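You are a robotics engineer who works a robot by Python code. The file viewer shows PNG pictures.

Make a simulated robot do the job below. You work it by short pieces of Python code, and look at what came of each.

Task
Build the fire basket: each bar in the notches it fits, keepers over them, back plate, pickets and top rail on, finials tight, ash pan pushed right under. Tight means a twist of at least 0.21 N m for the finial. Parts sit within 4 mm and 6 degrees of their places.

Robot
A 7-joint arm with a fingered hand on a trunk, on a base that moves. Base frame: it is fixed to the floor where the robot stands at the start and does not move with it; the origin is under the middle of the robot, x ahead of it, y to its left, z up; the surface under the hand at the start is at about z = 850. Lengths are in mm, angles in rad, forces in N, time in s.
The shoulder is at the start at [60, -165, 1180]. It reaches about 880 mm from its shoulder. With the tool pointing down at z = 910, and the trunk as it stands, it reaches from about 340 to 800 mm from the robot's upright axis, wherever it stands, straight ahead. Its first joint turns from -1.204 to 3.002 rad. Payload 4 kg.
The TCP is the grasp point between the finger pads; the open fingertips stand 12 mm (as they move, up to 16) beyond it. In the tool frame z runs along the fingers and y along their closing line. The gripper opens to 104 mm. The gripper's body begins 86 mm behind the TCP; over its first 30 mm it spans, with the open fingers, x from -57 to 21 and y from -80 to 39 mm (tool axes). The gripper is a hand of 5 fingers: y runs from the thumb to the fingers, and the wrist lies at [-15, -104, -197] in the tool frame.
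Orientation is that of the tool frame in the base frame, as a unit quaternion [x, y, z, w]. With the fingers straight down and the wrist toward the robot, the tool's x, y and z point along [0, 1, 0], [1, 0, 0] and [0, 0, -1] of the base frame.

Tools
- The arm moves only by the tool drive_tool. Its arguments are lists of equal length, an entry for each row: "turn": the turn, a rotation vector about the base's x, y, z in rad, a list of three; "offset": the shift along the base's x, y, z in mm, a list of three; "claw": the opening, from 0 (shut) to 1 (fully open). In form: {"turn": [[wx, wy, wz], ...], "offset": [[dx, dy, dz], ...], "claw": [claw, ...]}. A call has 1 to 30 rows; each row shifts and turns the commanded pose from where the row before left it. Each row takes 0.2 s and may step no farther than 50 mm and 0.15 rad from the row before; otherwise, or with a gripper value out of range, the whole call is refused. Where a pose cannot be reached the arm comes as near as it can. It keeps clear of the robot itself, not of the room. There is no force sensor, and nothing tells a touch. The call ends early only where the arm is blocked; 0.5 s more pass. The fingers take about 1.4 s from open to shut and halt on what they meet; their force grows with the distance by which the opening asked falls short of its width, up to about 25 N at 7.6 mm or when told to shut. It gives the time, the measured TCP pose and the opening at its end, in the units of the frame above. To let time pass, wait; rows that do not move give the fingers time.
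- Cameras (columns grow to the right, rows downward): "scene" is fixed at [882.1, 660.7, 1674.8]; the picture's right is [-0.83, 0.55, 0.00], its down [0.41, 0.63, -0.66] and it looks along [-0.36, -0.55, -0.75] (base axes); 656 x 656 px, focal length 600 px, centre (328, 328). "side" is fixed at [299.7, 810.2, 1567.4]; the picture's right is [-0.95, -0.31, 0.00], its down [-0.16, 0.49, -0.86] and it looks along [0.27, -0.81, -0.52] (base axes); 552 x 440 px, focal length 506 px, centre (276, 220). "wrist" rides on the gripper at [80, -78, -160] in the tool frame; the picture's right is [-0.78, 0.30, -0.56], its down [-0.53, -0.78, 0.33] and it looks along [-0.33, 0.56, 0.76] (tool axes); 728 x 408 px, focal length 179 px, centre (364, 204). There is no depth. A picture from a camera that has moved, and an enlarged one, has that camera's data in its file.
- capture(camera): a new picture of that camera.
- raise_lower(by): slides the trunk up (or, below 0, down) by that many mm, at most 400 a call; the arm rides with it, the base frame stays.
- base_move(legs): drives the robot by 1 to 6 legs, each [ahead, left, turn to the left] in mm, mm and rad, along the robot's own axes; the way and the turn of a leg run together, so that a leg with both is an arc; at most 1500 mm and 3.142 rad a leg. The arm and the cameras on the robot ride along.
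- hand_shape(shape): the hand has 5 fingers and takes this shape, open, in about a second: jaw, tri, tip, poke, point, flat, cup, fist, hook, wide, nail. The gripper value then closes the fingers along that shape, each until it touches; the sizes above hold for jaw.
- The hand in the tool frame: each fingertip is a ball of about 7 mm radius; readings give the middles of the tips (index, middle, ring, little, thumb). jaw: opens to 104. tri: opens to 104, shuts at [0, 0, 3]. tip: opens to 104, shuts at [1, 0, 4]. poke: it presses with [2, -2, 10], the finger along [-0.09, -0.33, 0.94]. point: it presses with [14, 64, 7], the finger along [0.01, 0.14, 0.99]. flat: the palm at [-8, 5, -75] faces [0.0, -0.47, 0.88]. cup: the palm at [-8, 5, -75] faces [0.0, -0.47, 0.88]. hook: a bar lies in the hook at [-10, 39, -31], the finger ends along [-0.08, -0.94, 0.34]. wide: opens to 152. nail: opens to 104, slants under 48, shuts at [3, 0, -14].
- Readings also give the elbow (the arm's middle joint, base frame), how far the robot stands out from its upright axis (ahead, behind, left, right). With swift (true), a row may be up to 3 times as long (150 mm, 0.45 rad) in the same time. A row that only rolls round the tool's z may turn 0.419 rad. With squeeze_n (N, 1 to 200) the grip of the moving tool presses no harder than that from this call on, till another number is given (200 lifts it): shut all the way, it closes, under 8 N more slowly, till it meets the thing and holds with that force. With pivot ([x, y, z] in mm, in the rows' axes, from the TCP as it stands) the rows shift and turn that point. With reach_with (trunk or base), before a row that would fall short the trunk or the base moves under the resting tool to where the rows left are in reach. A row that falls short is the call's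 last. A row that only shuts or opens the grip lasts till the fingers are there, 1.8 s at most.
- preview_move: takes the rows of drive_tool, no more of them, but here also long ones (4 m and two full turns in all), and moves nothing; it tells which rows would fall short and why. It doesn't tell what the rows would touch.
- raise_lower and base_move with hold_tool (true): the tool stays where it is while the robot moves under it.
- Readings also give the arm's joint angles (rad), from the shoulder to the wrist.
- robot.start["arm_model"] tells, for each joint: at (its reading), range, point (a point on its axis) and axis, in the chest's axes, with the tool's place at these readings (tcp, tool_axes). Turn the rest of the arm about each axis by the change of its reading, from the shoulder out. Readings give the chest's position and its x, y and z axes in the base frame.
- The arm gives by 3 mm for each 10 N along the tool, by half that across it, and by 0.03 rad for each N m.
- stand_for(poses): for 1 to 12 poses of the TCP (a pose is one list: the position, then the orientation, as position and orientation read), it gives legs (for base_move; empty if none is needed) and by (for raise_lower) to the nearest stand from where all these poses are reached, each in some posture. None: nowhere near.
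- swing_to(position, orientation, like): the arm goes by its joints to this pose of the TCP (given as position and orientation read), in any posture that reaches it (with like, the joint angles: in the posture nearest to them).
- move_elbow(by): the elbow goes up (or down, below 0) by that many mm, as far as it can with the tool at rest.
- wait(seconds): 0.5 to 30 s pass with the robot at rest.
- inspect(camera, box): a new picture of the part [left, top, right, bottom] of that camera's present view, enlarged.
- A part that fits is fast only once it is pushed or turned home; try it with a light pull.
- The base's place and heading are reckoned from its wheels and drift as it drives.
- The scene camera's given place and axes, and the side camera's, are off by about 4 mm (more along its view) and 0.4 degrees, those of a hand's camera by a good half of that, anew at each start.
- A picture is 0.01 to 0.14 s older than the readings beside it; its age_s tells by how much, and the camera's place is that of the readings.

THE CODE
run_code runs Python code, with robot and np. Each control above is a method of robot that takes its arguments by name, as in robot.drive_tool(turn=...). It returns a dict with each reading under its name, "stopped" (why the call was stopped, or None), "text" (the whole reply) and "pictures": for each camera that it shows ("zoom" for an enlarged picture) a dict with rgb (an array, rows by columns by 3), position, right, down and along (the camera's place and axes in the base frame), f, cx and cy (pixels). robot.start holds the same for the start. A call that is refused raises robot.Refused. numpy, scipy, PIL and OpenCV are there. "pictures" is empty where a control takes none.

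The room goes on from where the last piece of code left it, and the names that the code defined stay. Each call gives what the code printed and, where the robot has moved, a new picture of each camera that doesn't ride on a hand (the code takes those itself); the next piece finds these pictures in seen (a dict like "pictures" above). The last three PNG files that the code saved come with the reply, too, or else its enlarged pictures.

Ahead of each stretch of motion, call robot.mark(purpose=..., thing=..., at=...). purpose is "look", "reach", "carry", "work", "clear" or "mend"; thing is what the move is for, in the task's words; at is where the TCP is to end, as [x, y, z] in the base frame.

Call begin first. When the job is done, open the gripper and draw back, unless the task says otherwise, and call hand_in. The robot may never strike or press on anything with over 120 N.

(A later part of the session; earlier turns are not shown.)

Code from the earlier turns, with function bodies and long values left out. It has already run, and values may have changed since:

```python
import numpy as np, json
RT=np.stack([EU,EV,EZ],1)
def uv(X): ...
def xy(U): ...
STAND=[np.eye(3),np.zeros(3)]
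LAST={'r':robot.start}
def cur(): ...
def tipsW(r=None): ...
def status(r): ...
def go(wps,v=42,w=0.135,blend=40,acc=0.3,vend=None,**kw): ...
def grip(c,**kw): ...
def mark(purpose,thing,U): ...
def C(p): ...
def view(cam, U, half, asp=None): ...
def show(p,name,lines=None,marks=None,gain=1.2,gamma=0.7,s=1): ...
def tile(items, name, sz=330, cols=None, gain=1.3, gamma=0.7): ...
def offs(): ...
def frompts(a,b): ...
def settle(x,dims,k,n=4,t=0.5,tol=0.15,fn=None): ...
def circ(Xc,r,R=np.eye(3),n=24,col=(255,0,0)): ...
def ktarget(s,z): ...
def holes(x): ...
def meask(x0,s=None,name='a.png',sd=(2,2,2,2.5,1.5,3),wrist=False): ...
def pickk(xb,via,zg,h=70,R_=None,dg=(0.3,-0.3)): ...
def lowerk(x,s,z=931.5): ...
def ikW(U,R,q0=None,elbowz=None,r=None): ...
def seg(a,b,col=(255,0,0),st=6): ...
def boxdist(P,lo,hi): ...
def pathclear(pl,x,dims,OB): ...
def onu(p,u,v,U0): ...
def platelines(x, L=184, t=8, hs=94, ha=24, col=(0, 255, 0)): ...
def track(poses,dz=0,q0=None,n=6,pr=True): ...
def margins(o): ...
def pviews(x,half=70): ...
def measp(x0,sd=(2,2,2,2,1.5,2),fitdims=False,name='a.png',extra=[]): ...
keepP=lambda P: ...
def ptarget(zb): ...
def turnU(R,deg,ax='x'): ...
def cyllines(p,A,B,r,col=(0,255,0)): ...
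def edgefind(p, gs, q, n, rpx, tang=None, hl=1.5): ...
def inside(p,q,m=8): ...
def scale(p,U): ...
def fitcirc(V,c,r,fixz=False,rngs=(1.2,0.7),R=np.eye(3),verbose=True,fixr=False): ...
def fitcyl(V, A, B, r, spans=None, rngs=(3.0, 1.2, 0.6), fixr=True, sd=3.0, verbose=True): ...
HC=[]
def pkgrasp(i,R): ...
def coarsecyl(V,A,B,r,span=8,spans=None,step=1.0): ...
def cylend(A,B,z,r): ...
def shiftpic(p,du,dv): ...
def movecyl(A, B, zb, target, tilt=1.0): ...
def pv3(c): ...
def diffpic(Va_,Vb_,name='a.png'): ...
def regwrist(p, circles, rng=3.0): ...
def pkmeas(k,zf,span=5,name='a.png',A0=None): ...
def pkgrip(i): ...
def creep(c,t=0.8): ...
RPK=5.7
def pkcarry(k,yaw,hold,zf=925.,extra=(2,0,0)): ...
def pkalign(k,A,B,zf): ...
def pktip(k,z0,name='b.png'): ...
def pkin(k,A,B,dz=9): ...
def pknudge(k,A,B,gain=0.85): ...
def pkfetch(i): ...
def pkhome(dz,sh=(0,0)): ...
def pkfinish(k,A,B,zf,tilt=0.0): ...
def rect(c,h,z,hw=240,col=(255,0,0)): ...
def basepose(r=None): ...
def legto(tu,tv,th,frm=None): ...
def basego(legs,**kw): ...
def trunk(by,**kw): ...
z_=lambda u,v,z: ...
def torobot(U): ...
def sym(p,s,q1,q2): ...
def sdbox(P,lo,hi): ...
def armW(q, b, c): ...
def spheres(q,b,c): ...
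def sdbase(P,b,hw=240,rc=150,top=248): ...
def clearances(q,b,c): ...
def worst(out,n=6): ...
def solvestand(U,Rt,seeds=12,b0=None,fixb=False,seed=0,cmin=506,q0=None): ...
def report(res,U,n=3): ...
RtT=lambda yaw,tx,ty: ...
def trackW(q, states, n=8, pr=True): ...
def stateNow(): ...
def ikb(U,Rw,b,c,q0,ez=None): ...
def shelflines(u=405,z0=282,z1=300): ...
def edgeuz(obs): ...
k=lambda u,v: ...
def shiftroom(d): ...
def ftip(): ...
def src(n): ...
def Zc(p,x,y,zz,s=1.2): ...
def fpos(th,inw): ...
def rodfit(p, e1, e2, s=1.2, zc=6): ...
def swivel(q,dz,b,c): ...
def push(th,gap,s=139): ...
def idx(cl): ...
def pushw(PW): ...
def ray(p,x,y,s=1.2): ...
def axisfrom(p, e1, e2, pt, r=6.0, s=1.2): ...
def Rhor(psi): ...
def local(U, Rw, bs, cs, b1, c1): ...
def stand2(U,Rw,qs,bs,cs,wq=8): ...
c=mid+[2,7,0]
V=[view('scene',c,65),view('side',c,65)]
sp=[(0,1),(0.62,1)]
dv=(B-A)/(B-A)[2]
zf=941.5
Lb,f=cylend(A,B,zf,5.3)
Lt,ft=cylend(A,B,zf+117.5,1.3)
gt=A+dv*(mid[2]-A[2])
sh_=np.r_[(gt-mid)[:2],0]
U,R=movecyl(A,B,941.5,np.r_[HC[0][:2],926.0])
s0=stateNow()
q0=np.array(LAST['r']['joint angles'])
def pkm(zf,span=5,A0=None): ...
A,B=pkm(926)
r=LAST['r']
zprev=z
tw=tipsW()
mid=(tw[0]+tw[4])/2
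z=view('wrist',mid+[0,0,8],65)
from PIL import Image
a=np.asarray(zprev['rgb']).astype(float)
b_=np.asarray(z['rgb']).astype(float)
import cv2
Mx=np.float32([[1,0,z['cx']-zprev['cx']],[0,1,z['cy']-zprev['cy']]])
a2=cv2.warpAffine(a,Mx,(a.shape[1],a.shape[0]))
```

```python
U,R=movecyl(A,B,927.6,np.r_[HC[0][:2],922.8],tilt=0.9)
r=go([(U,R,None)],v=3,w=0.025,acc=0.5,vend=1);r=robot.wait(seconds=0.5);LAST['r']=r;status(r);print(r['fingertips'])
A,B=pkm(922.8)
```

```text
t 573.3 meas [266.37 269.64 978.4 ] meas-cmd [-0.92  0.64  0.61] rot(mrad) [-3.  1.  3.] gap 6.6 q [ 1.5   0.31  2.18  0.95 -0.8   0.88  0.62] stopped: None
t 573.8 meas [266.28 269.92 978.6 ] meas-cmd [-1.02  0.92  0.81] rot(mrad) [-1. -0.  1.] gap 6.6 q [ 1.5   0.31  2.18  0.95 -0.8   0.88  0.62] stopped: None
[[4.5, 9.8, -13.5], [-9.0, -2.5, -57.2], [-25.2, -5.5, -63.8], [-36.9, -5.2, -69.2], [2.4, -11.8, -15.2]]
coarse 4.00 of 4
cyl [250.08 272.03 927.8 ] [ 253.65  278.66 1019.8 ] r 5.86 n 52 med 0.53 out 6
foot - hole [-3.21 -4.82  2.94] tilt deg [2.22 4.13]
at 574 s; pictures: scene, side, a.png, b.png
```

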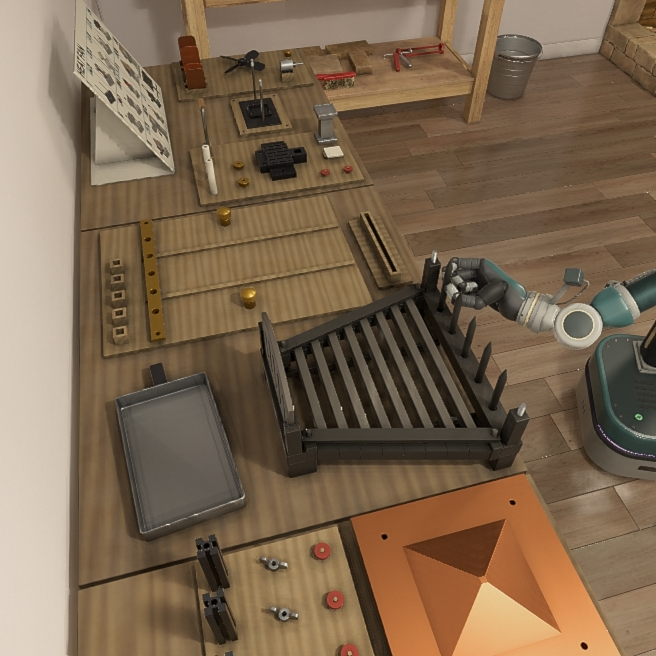

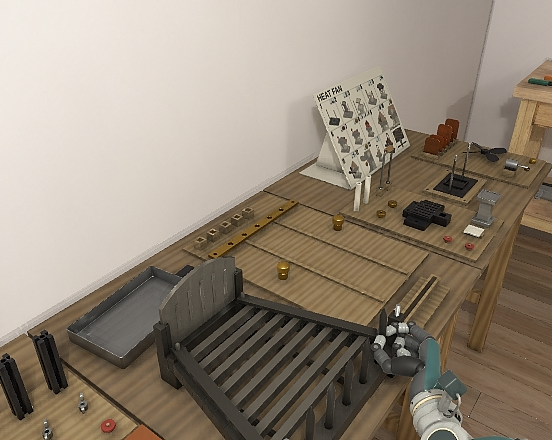

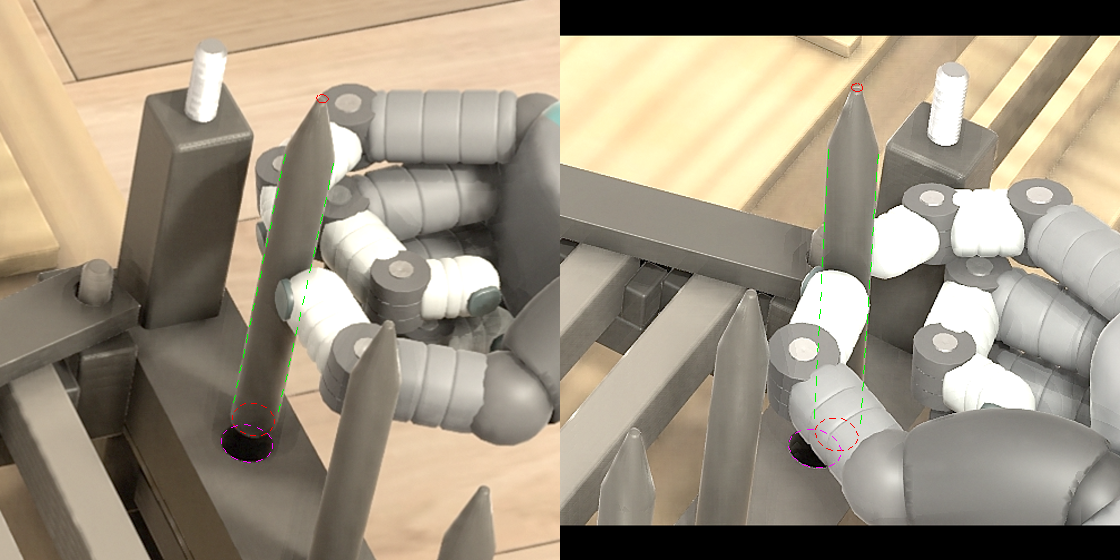

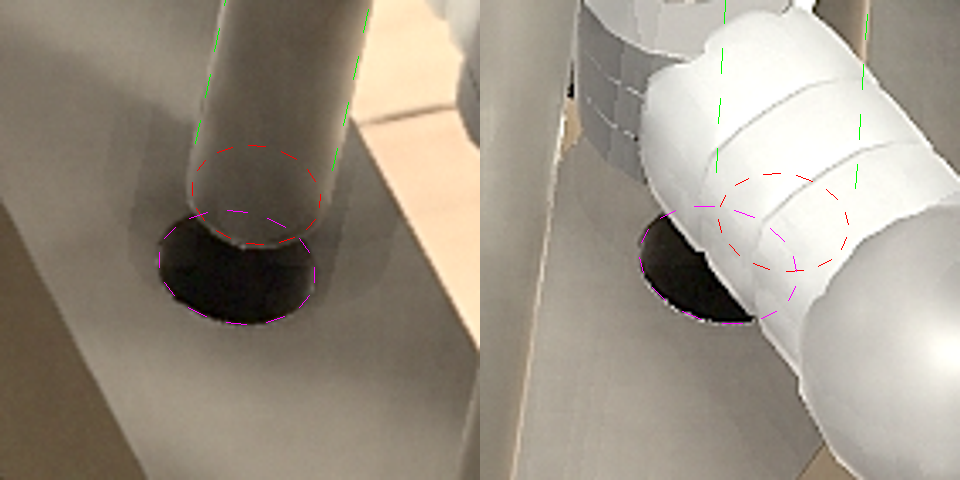

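```python
h=HC[0];ims=[]
for i in range(4):
    r=robot.wait(seconds=0.5);LAST['r']=r;print(r['fingertips'][0],r['fingertips'][4],r['finger_gap'])
    p=view('scene',h+[0,0,4],20);ims.append((p,h+[0,0,3],20,cylend(A,B,922.8,5.3)[0]+circ(h,6.47,col=(255,0,255))))
tile(ims,'a.png',sz=300,cols=4,gain=1.9)
A,B=pkm(922.8)
tile(ims,'c.png',sz=300,cols=4,gain=1.9)
```

```text
[4.5, 9.8, -13.5] [2.4, -11.8, -15.2] 6.6
[4.5, 9.8, -13.5] [2.4, -11.8, -15.2] 6.6
[4.5, 9.8, -13.5] [2.4, -11.8, -15.2] 6.6
[4.5, 9.8, -13.5] [2.4, -11.8, -15.2] 6.6
coarse 4.00 of 4
cyl [250.11 272.   927.8 ] [ 253.62  278.53 1019.8 ] r 5.88 n 52 med 0.51 out 6
foot - hole [-3.18 -4.84  2.94] tilt deg [2.19 4.07]
at 576 s; pictures: scene, side, a.png, b.png, c.png
```

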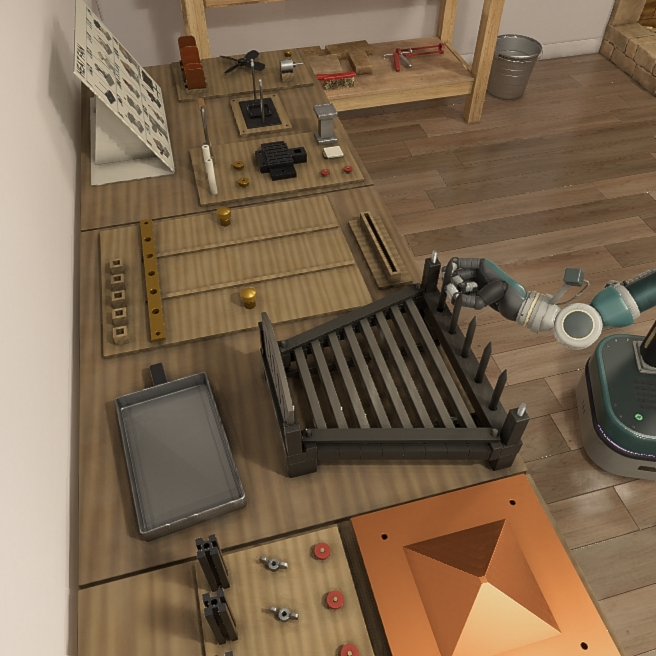

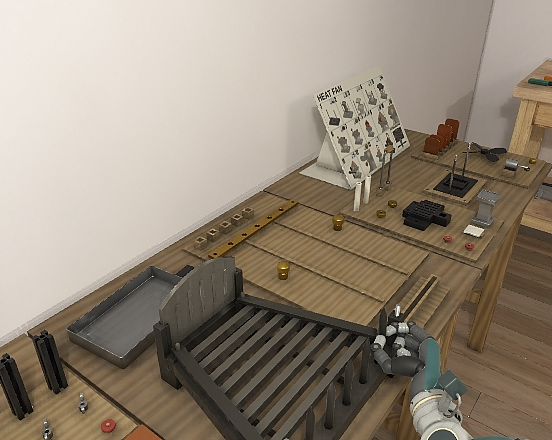

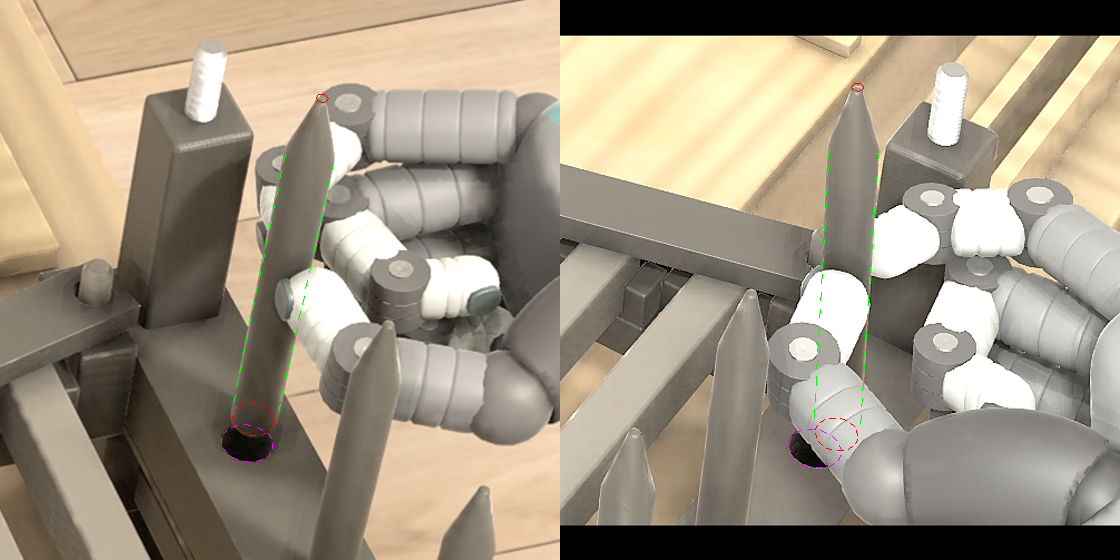

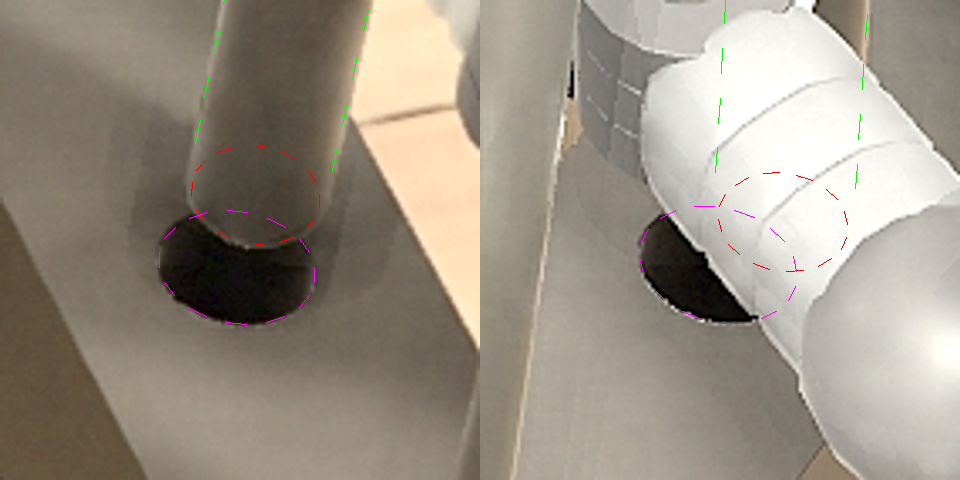

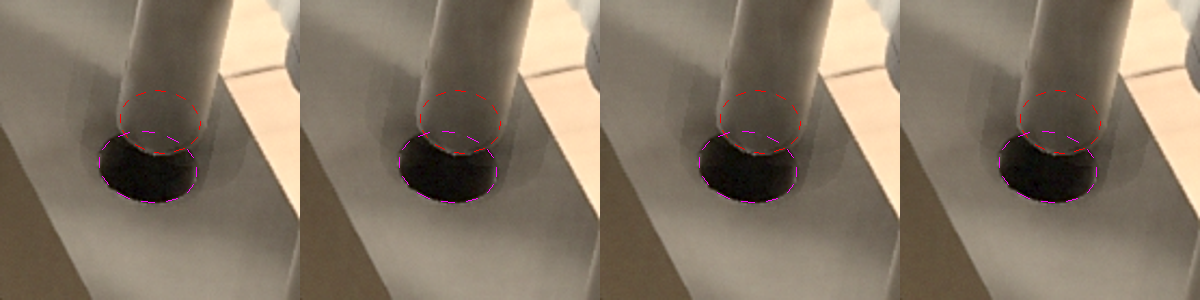

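```python
ft=cylend(A,B,922.8+117.5,1.3)[1]
V=[view('scene',ft,20),view('side',ft,20)]
Lt=cylend(A,B,922.8+117.5,1.3)[0]
tile([(p,ft,10,Lt+cyllines(p,A,B,RPK)) for p in V],'a.png',sz=500,gain=1.5)
tw=tipsW();mid=(tw[0]+tw[4])/2
z2=view('wrist',mid+[0,0,8],65)
a=np.asarray(zprev['rgb']).astype(float);b_=np.asarray(z2['rgb']).astype(float)
Mx=np.float32([[1,0,z2['cx']-zprev['cx']],[0,1,z2['cy']-zprev['cy']]]);a2=cv2.warpAffine(a,Mx,(a.shape[1],a.shape[0]))
Image.fromarray(np.vstack([a2,b_]).clip(0,255).astype(np.uint8)).save('b.png')
print(ft)
```

```text
[ 254.4   279.99 1040.3 ]
at 576 s; pictures: a.png, b.png
```

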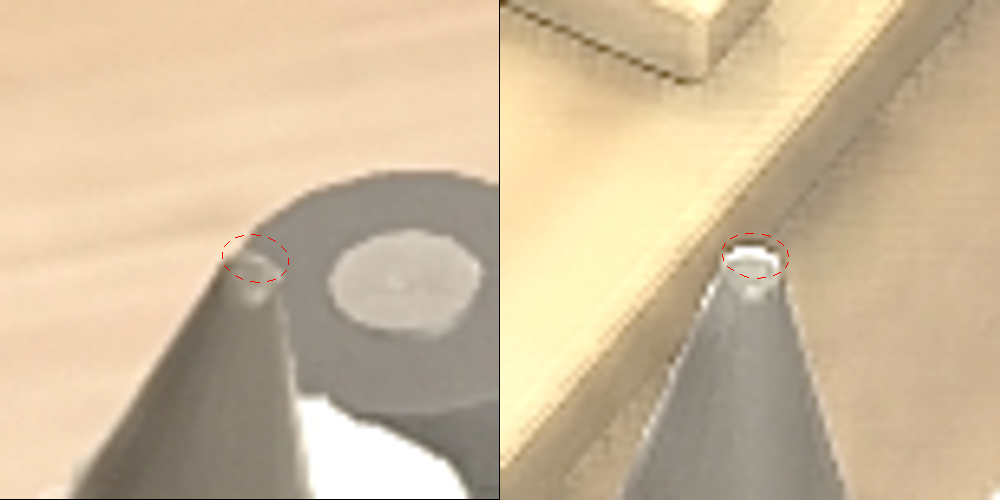

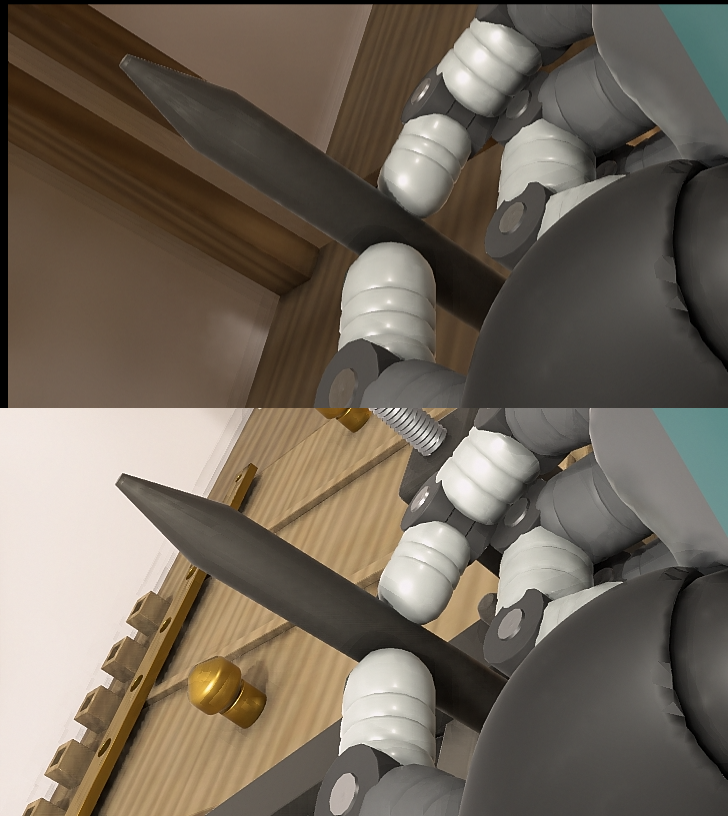

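```python
U,R=movecyl(A,B,922.4,np.r_[HC[0][:2],921.7],tilt=0.7)
r=go([(U,R,None)],v=1.6,w=0.016,acc=0.5,vend=1);r=robot.wait(seconds=0.5);LAST['r']=r;status(r);print(r['fingertips'])
A,B=pkm(921.7)
```

```text
t 577.3 meas [269.22 271.22 978.1 ] meas-cmd [0.21 0.11 0.76] rot(mrad) [-2.  3. -1.] gap 6.6 q [ 1.5   0.32  2.19  0.93 -0.77  0.88  0.64] stopped: None
t 577.8 meas [269.28 271.03 977.8 ] meas-cmd [ 0.27 -0.08  0.46] rot(mrad) [-4.  3.  1.] gap 6.6 q [ 1.5   0.32  2.19  0.93 -0.78  0.88  0.64] stopped: None
[[4.5, 9.8, -13.5], [-9.0, -2.5, -57.2], [-25.2, -5.5, -63.8], [-36.9, -5.2, -69.2], [2.4, -11.8, -15.2]]
coarse 4.00 of 4
cyl [253.73 277.13 926.7 ] [ 255.24  278.36 1018.7 ] r 5.84 n 53 med 0.39 out 1
foot - hole [0.55 0.57 1.84] tilt deg [0.94 0.77]
at 578 s; pictures: scene, side, a.png, b.png
```

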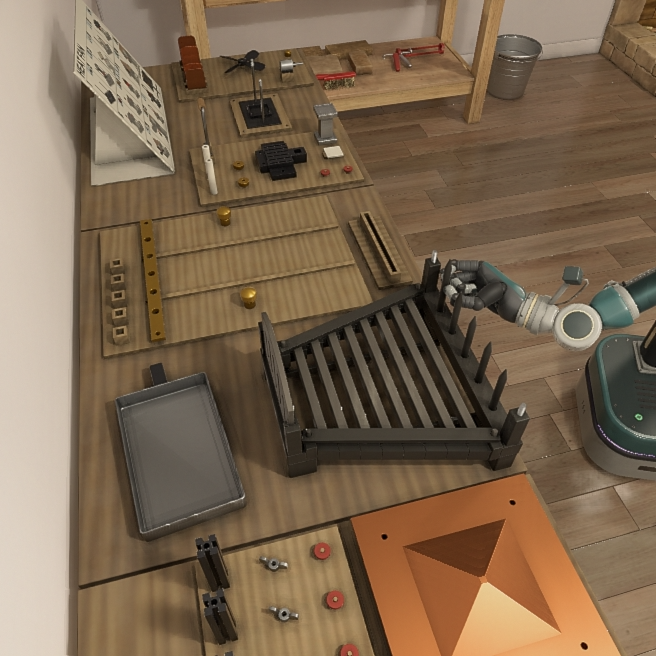

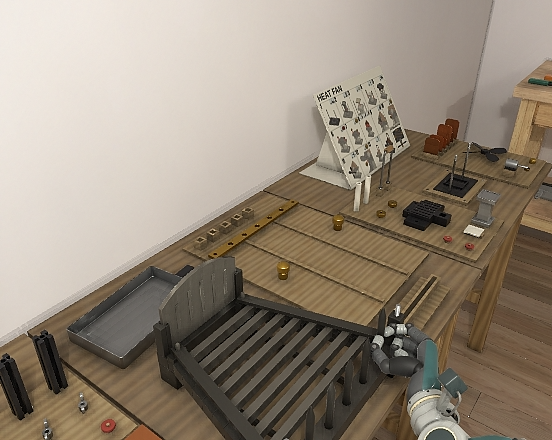

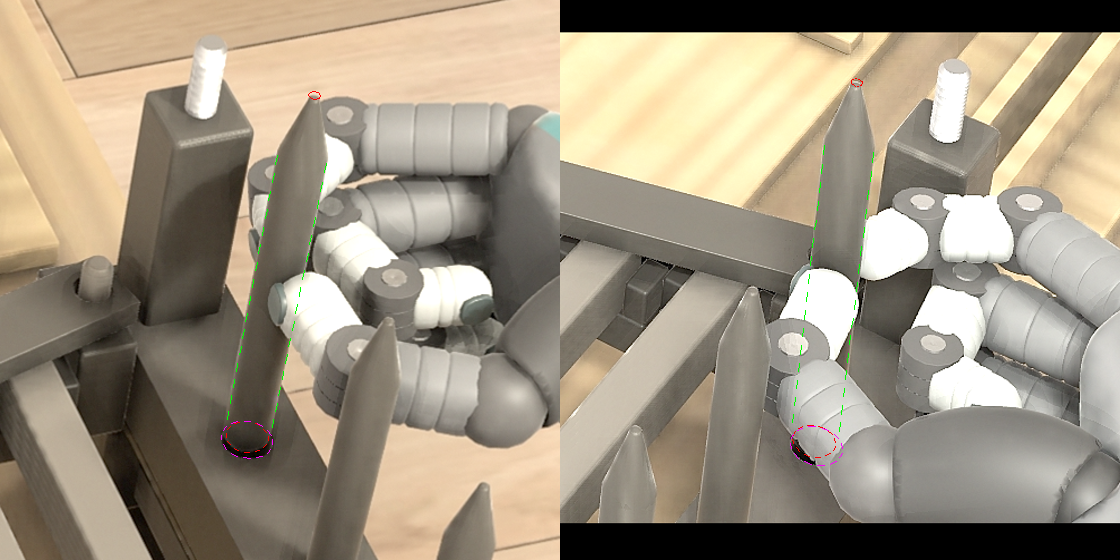

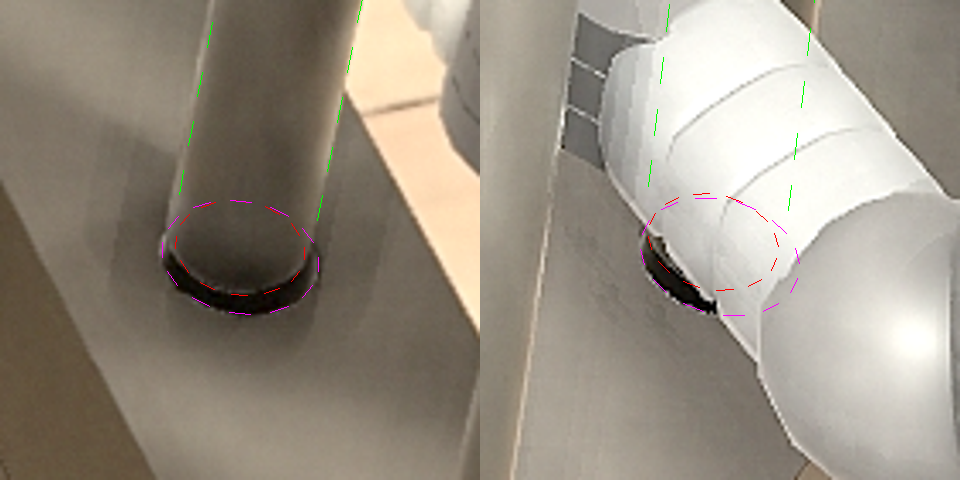

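```python
U,R=cur();d0_=offs()[0]
mark('carry','picket',U+[0,0,-22])
r=go([(U+[-0.5,-0.5,-1.0],None,None,0.3),(U+[-0.7,-0.7,-8],None,None)],v=2.5,acc=0.5,vend=1)
print('extra give',offs()[0]-d0_,r['finger_gap'],r['fingertips'])
pktip(0,921.3-8+117.2)
```

```text
t 579.4 meas [266.94 269.19 969.7 ] meas-cmd [-1.36 -1.22  0.36] rot(mrad) [-4.  3.  1.] gap 6.6 q [ 1.48  0.32  2.19  0.91 -0.77  0.88  0.65] stopped: None
extra give [-1.64 -1.14 -0.1 ] 6.6 [[4.5, 9.8, -13.5], [-9.0, -2.5, -57.2], [-25.2, -5.5, -63.8], [-36.9, -5.2, -69.2], [2.4, -11.8, -15.2]]
at 579 s; pictures: scene, side, b.png
```

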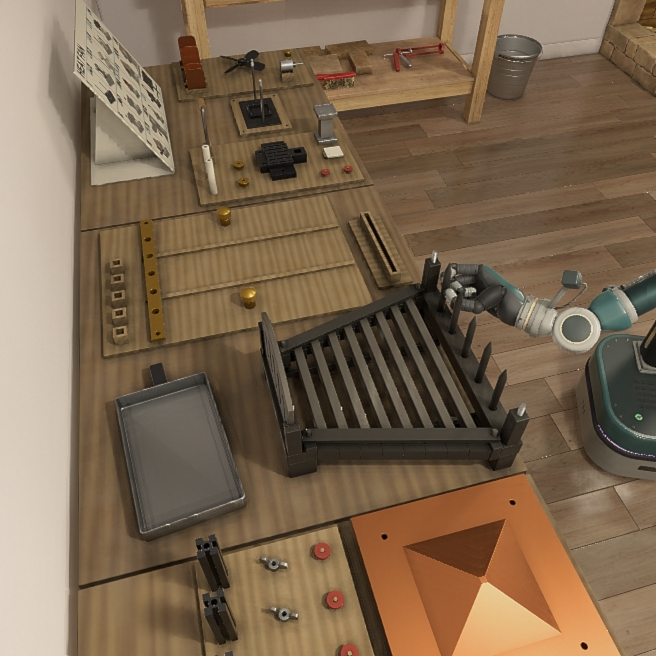

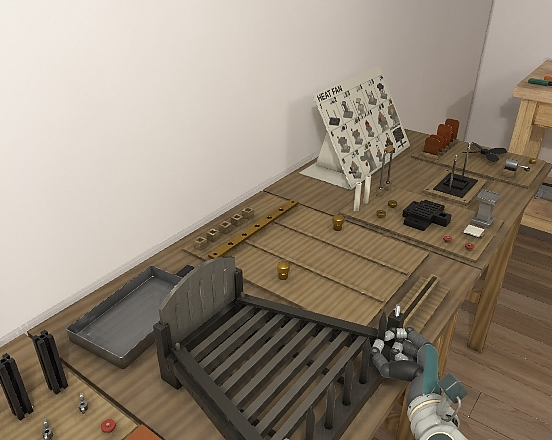

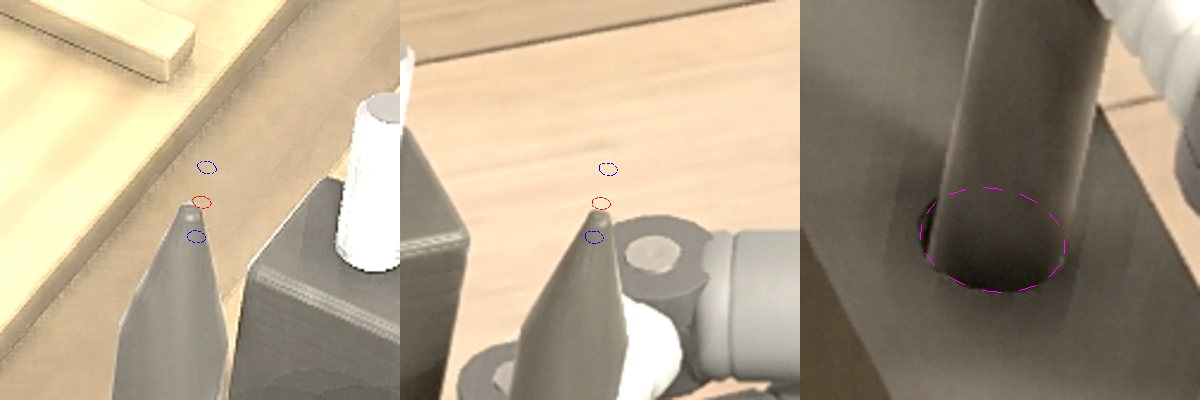

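```python
U,R=cur();d0_=offs()[0]
r=go([(U+[0.4,0.2,-17.5],None,None)],v=6,acc=0.5,vend=0.6)
print('extra give',offs()[0]-d0_,r['finger_gap'])
U,R=cur();zt=(RT.T@R)[:,2]
mark('clear','picket',U-zt*45)
r=grip(0.2)
print(r['fingertips'])
r=go([(U-zt*45+[0,0,4],None,None)],v=20)
pktip(0,1013.2)
```

```text
t 581.1 meas [267.   271.22 951.  ] meas-cmd [-1.7   0.61 -0.84] rot(mrad) [-4.  3.  1.] gap 6.7 q [ 1.43  0.33  2.18  0.87 -0.72  0.89  0.64] stopped: None
extra give [-0.34  1.82 -1.2 ] 6.7
t 582.6 meas [266.85 270.74 951.2 ] meas-cmd [-1.86  0.13 -0.64] rot(mrad) [-4.  3.  1.] gap 21.1 q [ 1.43  0.33  2.18  0.87 -0.72  0.89  0.64] stopped: None
[[2.3, 18.0, -13.0], [-8.1, -4.0, -47.9], [-24.8, -6.8, -58.1], [-37.3, -7.0, -63.7], [1.5, -18.1, -15.6]]
t 584.3 meas [223.73 279.48 957.5 ] meas-cmd [-0.7   1.    0.31] rot(mrad) [-2.  2.  2.] gap 21.2 q [ 1.48  0.17  2.13  1.13 -0.71  0.81  0.73] stopped: None
at 584 s; pictures: scene, side, b.png
```

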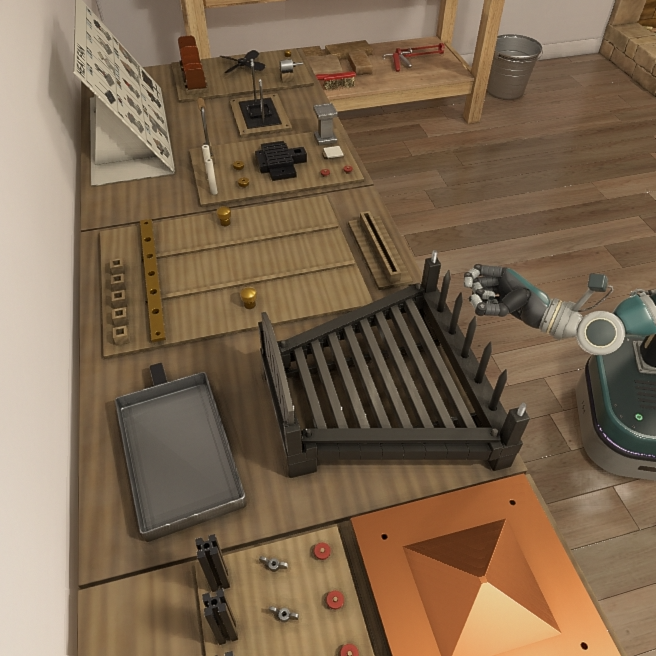

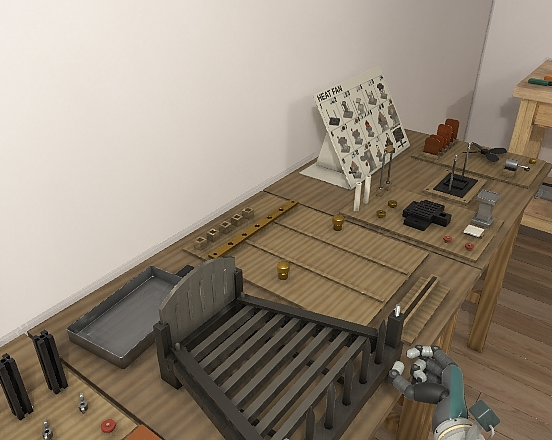

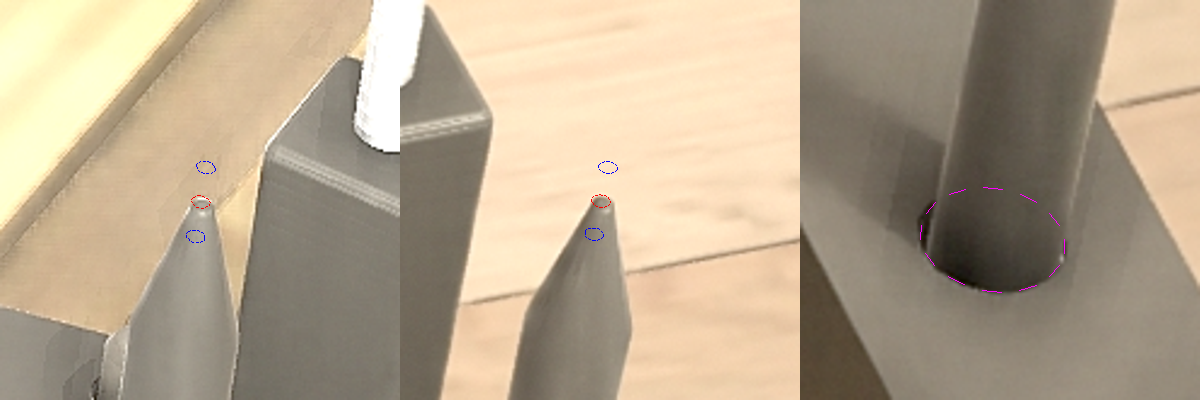

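```python
pw=C(robot.capture(camera='wrist')['pictures']['wrist'])
print(uv(pw['position']))
im=Image.fromarray(np.asarray(pw['rgb'])).rotate(-55,expand=True,resample=Image.BICUBIC);im=im.resize((int(im.width*1.4),int(im.height*1.4)),Image.BICUBIC);im.save('a.png')
zF=view('wrist',np.array([270,400,880.]),210)
im=Image.fromarray((np.clip(np.asarray(zF['rgb'])/255*1.3,0,1)**0.7*255).astype(np.uint8));im=im.resize((int(im.width*1.5),int(im.height*1.5)),Image.BICUBIC);im.save('b.png')
zs=view('side',np.array([400,400,880.]),260)
show(zs,'c.png',gain=1.4,s=1.8)
```

```text
[  88.98  382.29 1043.54]
at 584 s; pictures: a.png, b.png, c.png
```

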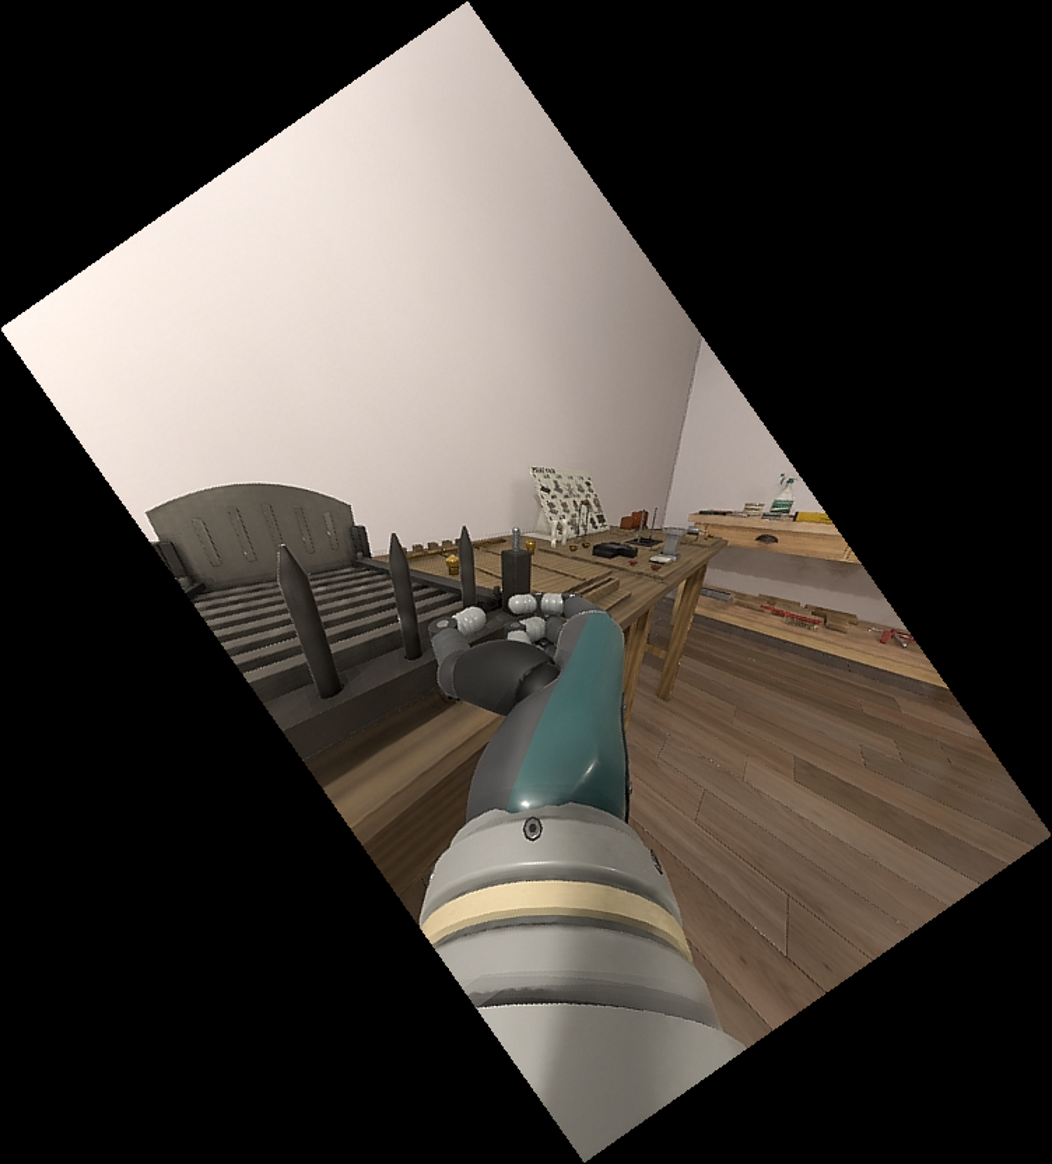

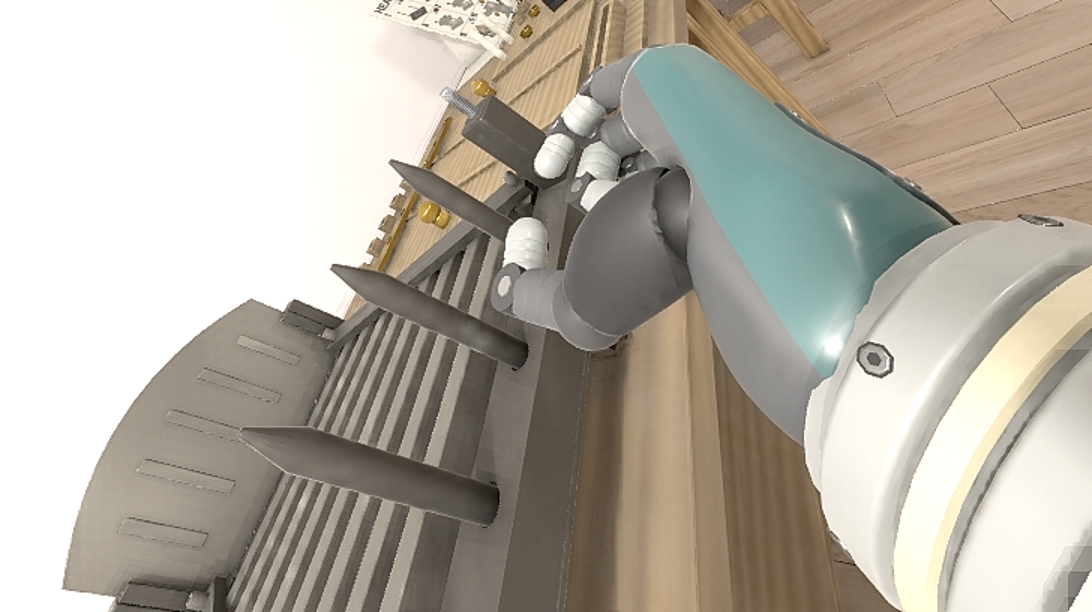

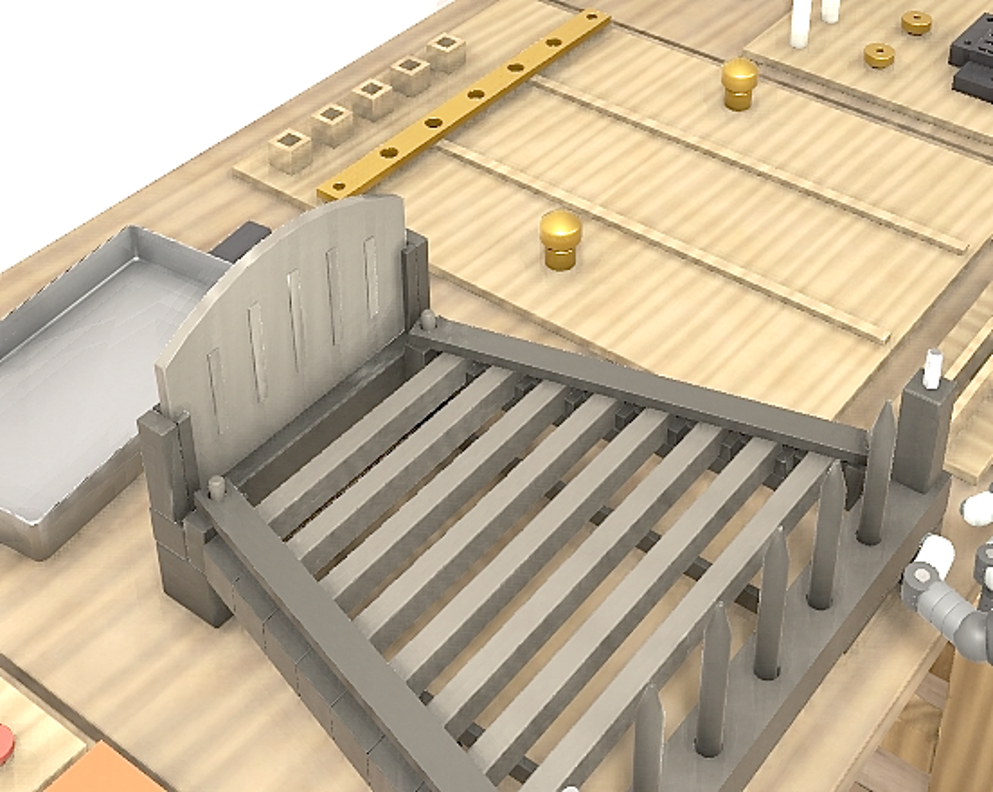

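```python
za=view('side',np.array([330,330,855.]),100);show(za,'a.png',gain=1.6,s=1.7)
zb=view('scene',np.array([420,350,855.]),180);show(zb,'b.png',gain=2.2,s=1.5)
zc=view('scene',np.array([725,380,870.]),160);show(zc,'c.png',gain=1.4,s=1.5)
```

```text
at 584 s; pictures: a.png, b.png, c.png
```

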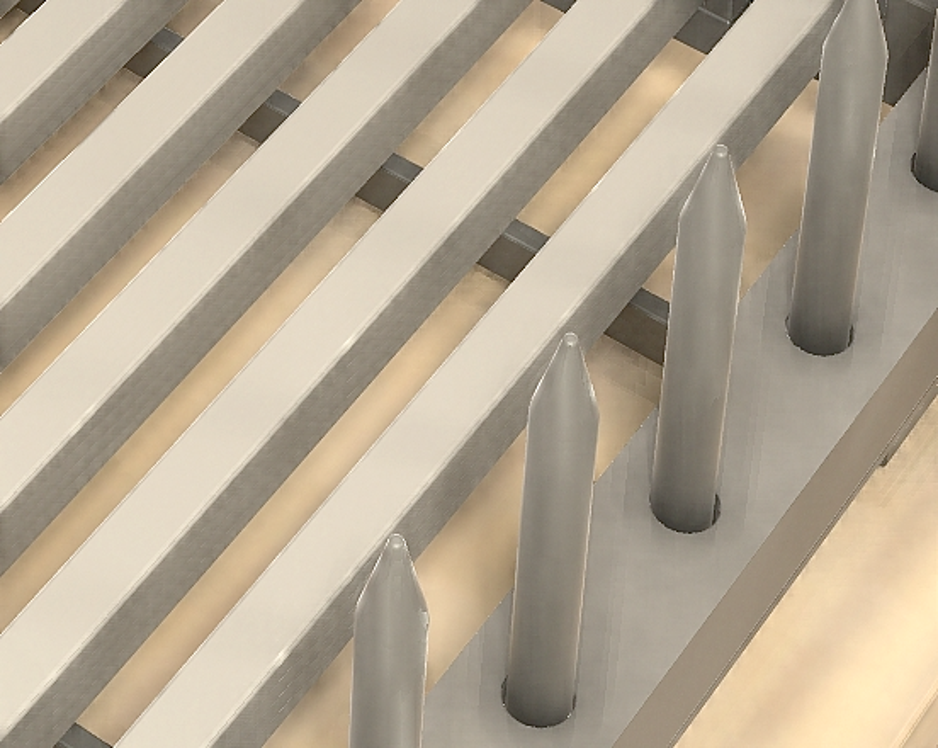

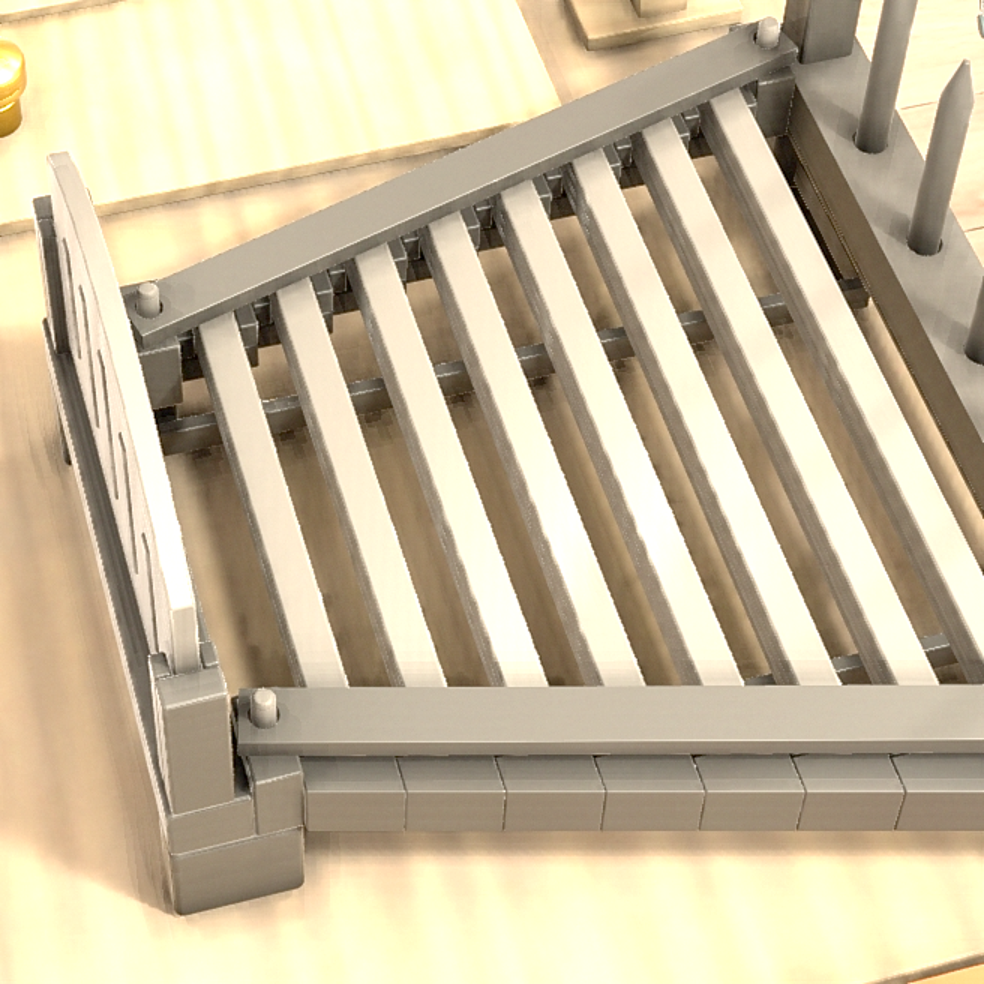

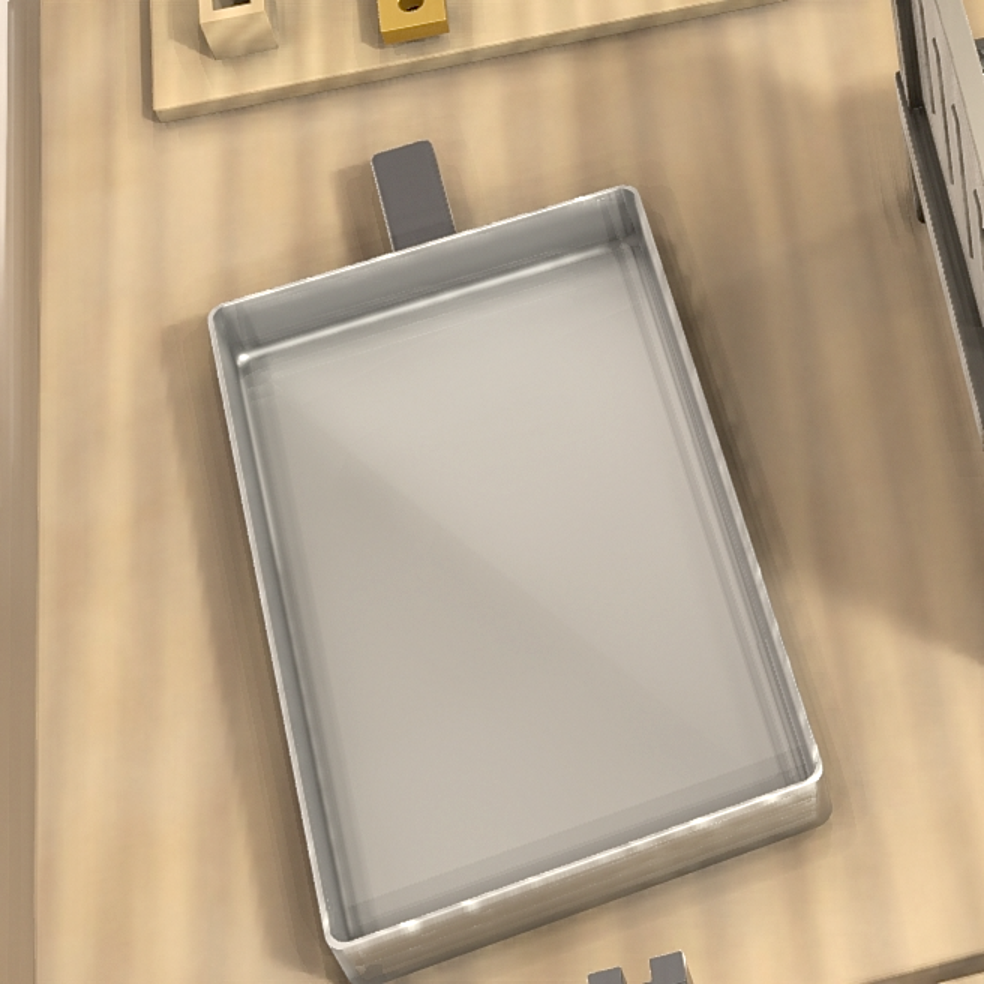

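```python
print('right rail inner foot',[Zc(zb,x,y,851.5,1.5) for x,y in[(168,455),(290,431),(455,394),(620,357),(785,322),(868,305)]])
print('side',[Zc(za,x,y,851.5,1.7) for x,y in[(125,70),(240,130),(360,196),(480,263),(605,334),(660,364)]])
for zt in(859.5,861.5,863.5):
    print(zt,'top inner',[Zc(zb,x,y,zt,1.5).round(1) for x,y in[(168,433),(452,373),(783,302)]],'top outer',[Zc(zb,x,y,zt,1.5).round(1) for x,y in[(168,421),(448,362),(780,293)]])
    print('   left rail top inner',[Zc(zb,x,y,zt,1.5).round(1) for x,y in[(835,659),(930,637)]],'outer',[Zc(zb,x,y,zt,1.5).round(1) for x,y in[(838,671),(935,649)]])
zd=view('side',np.array([510,380,858.]),70);show(zd,'a.png',gain=2.0,s=1.7)
ze=view('scene',np.array([285,300,858.]),45);show(ze,'b.png',gain=2.5,s=1.3)
zf_=view('side',np.array([250,380,858.]),110);show(zf_,'c.png',gain=1.6,s=1.7)
```

```text
right rail inner foot [array([422.5, 419.1, 851.5]), array([384.87, 407.07, 851.5 ]), array([333.34, 388.68, 851.5 ]), array([280.8 , 369.94, 851.5 ]), array([227.23, 351.68, 851.5 ]), array([199.92, 342.64, 851.5 ])]
side [array([330.1 , 428.33, 851.5 ]), array([304.74, 419.02, 851.5 ]), array([278.32, 410.09, 851.5 ]), array([252.49, 401.57, 851.5 ]), array([226.17, 393.15, 851.5 ]), array([215.07, 389.34, 851.5 ])]
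859.5 top inner [array([422.3, 416.6, 859.5]), array([334.5, 386.6, 859.5]), array([228.5, 350. , 859.5])] top outer [array([422.9, 411.8, 859.5]), array([336. , 382.1, 859.5]), array([229.5, 346.2, 859.5])]
   left rail top inner [array([214.7, 489.7, 859.5]), array([186.1, 480. , 859.5])] outer [array([213.9, 494. , 859.5]), array([184.8, 484.3, 859.5])]
861.5 top inner [array([422. , 418.2, 861.5]), array([334.4, 388.3, 861.5]), array([228.7, 351.8, 861.5])] top outer [array([422.6, 413.4, 861.5]), array([335.9, 383.8, 861.5]), array([229.7, 347.9, 861.5])]
   left rail top inner [array([214.9, 491.1, 861.5]), array([186.4, 481.4, 861.5])] outer [array([214.1, 495.4, 861.5]), array([185.1, 485.7, 861.5])]
863.5 top inner [array([421.7, 419.7, 863.5]), array([334.3, 389.9, 863.5]), array([228.9, 353.5, 863.5])] top outer [array([422.3, 414.9, 863.5]), array([335.9, 385.5, 863.5]), array([229.8, 349.7, 863.5])]
   left rail top inner [array([215.1, 492.5, 863.5]), array([186.7, 482.8, 863.5])] outer [array([214.3, 496.8, 863.5]), array([185.4, 487.1, 863.5])]
at 584 s; pictures: a.png, b.png, c.png
```

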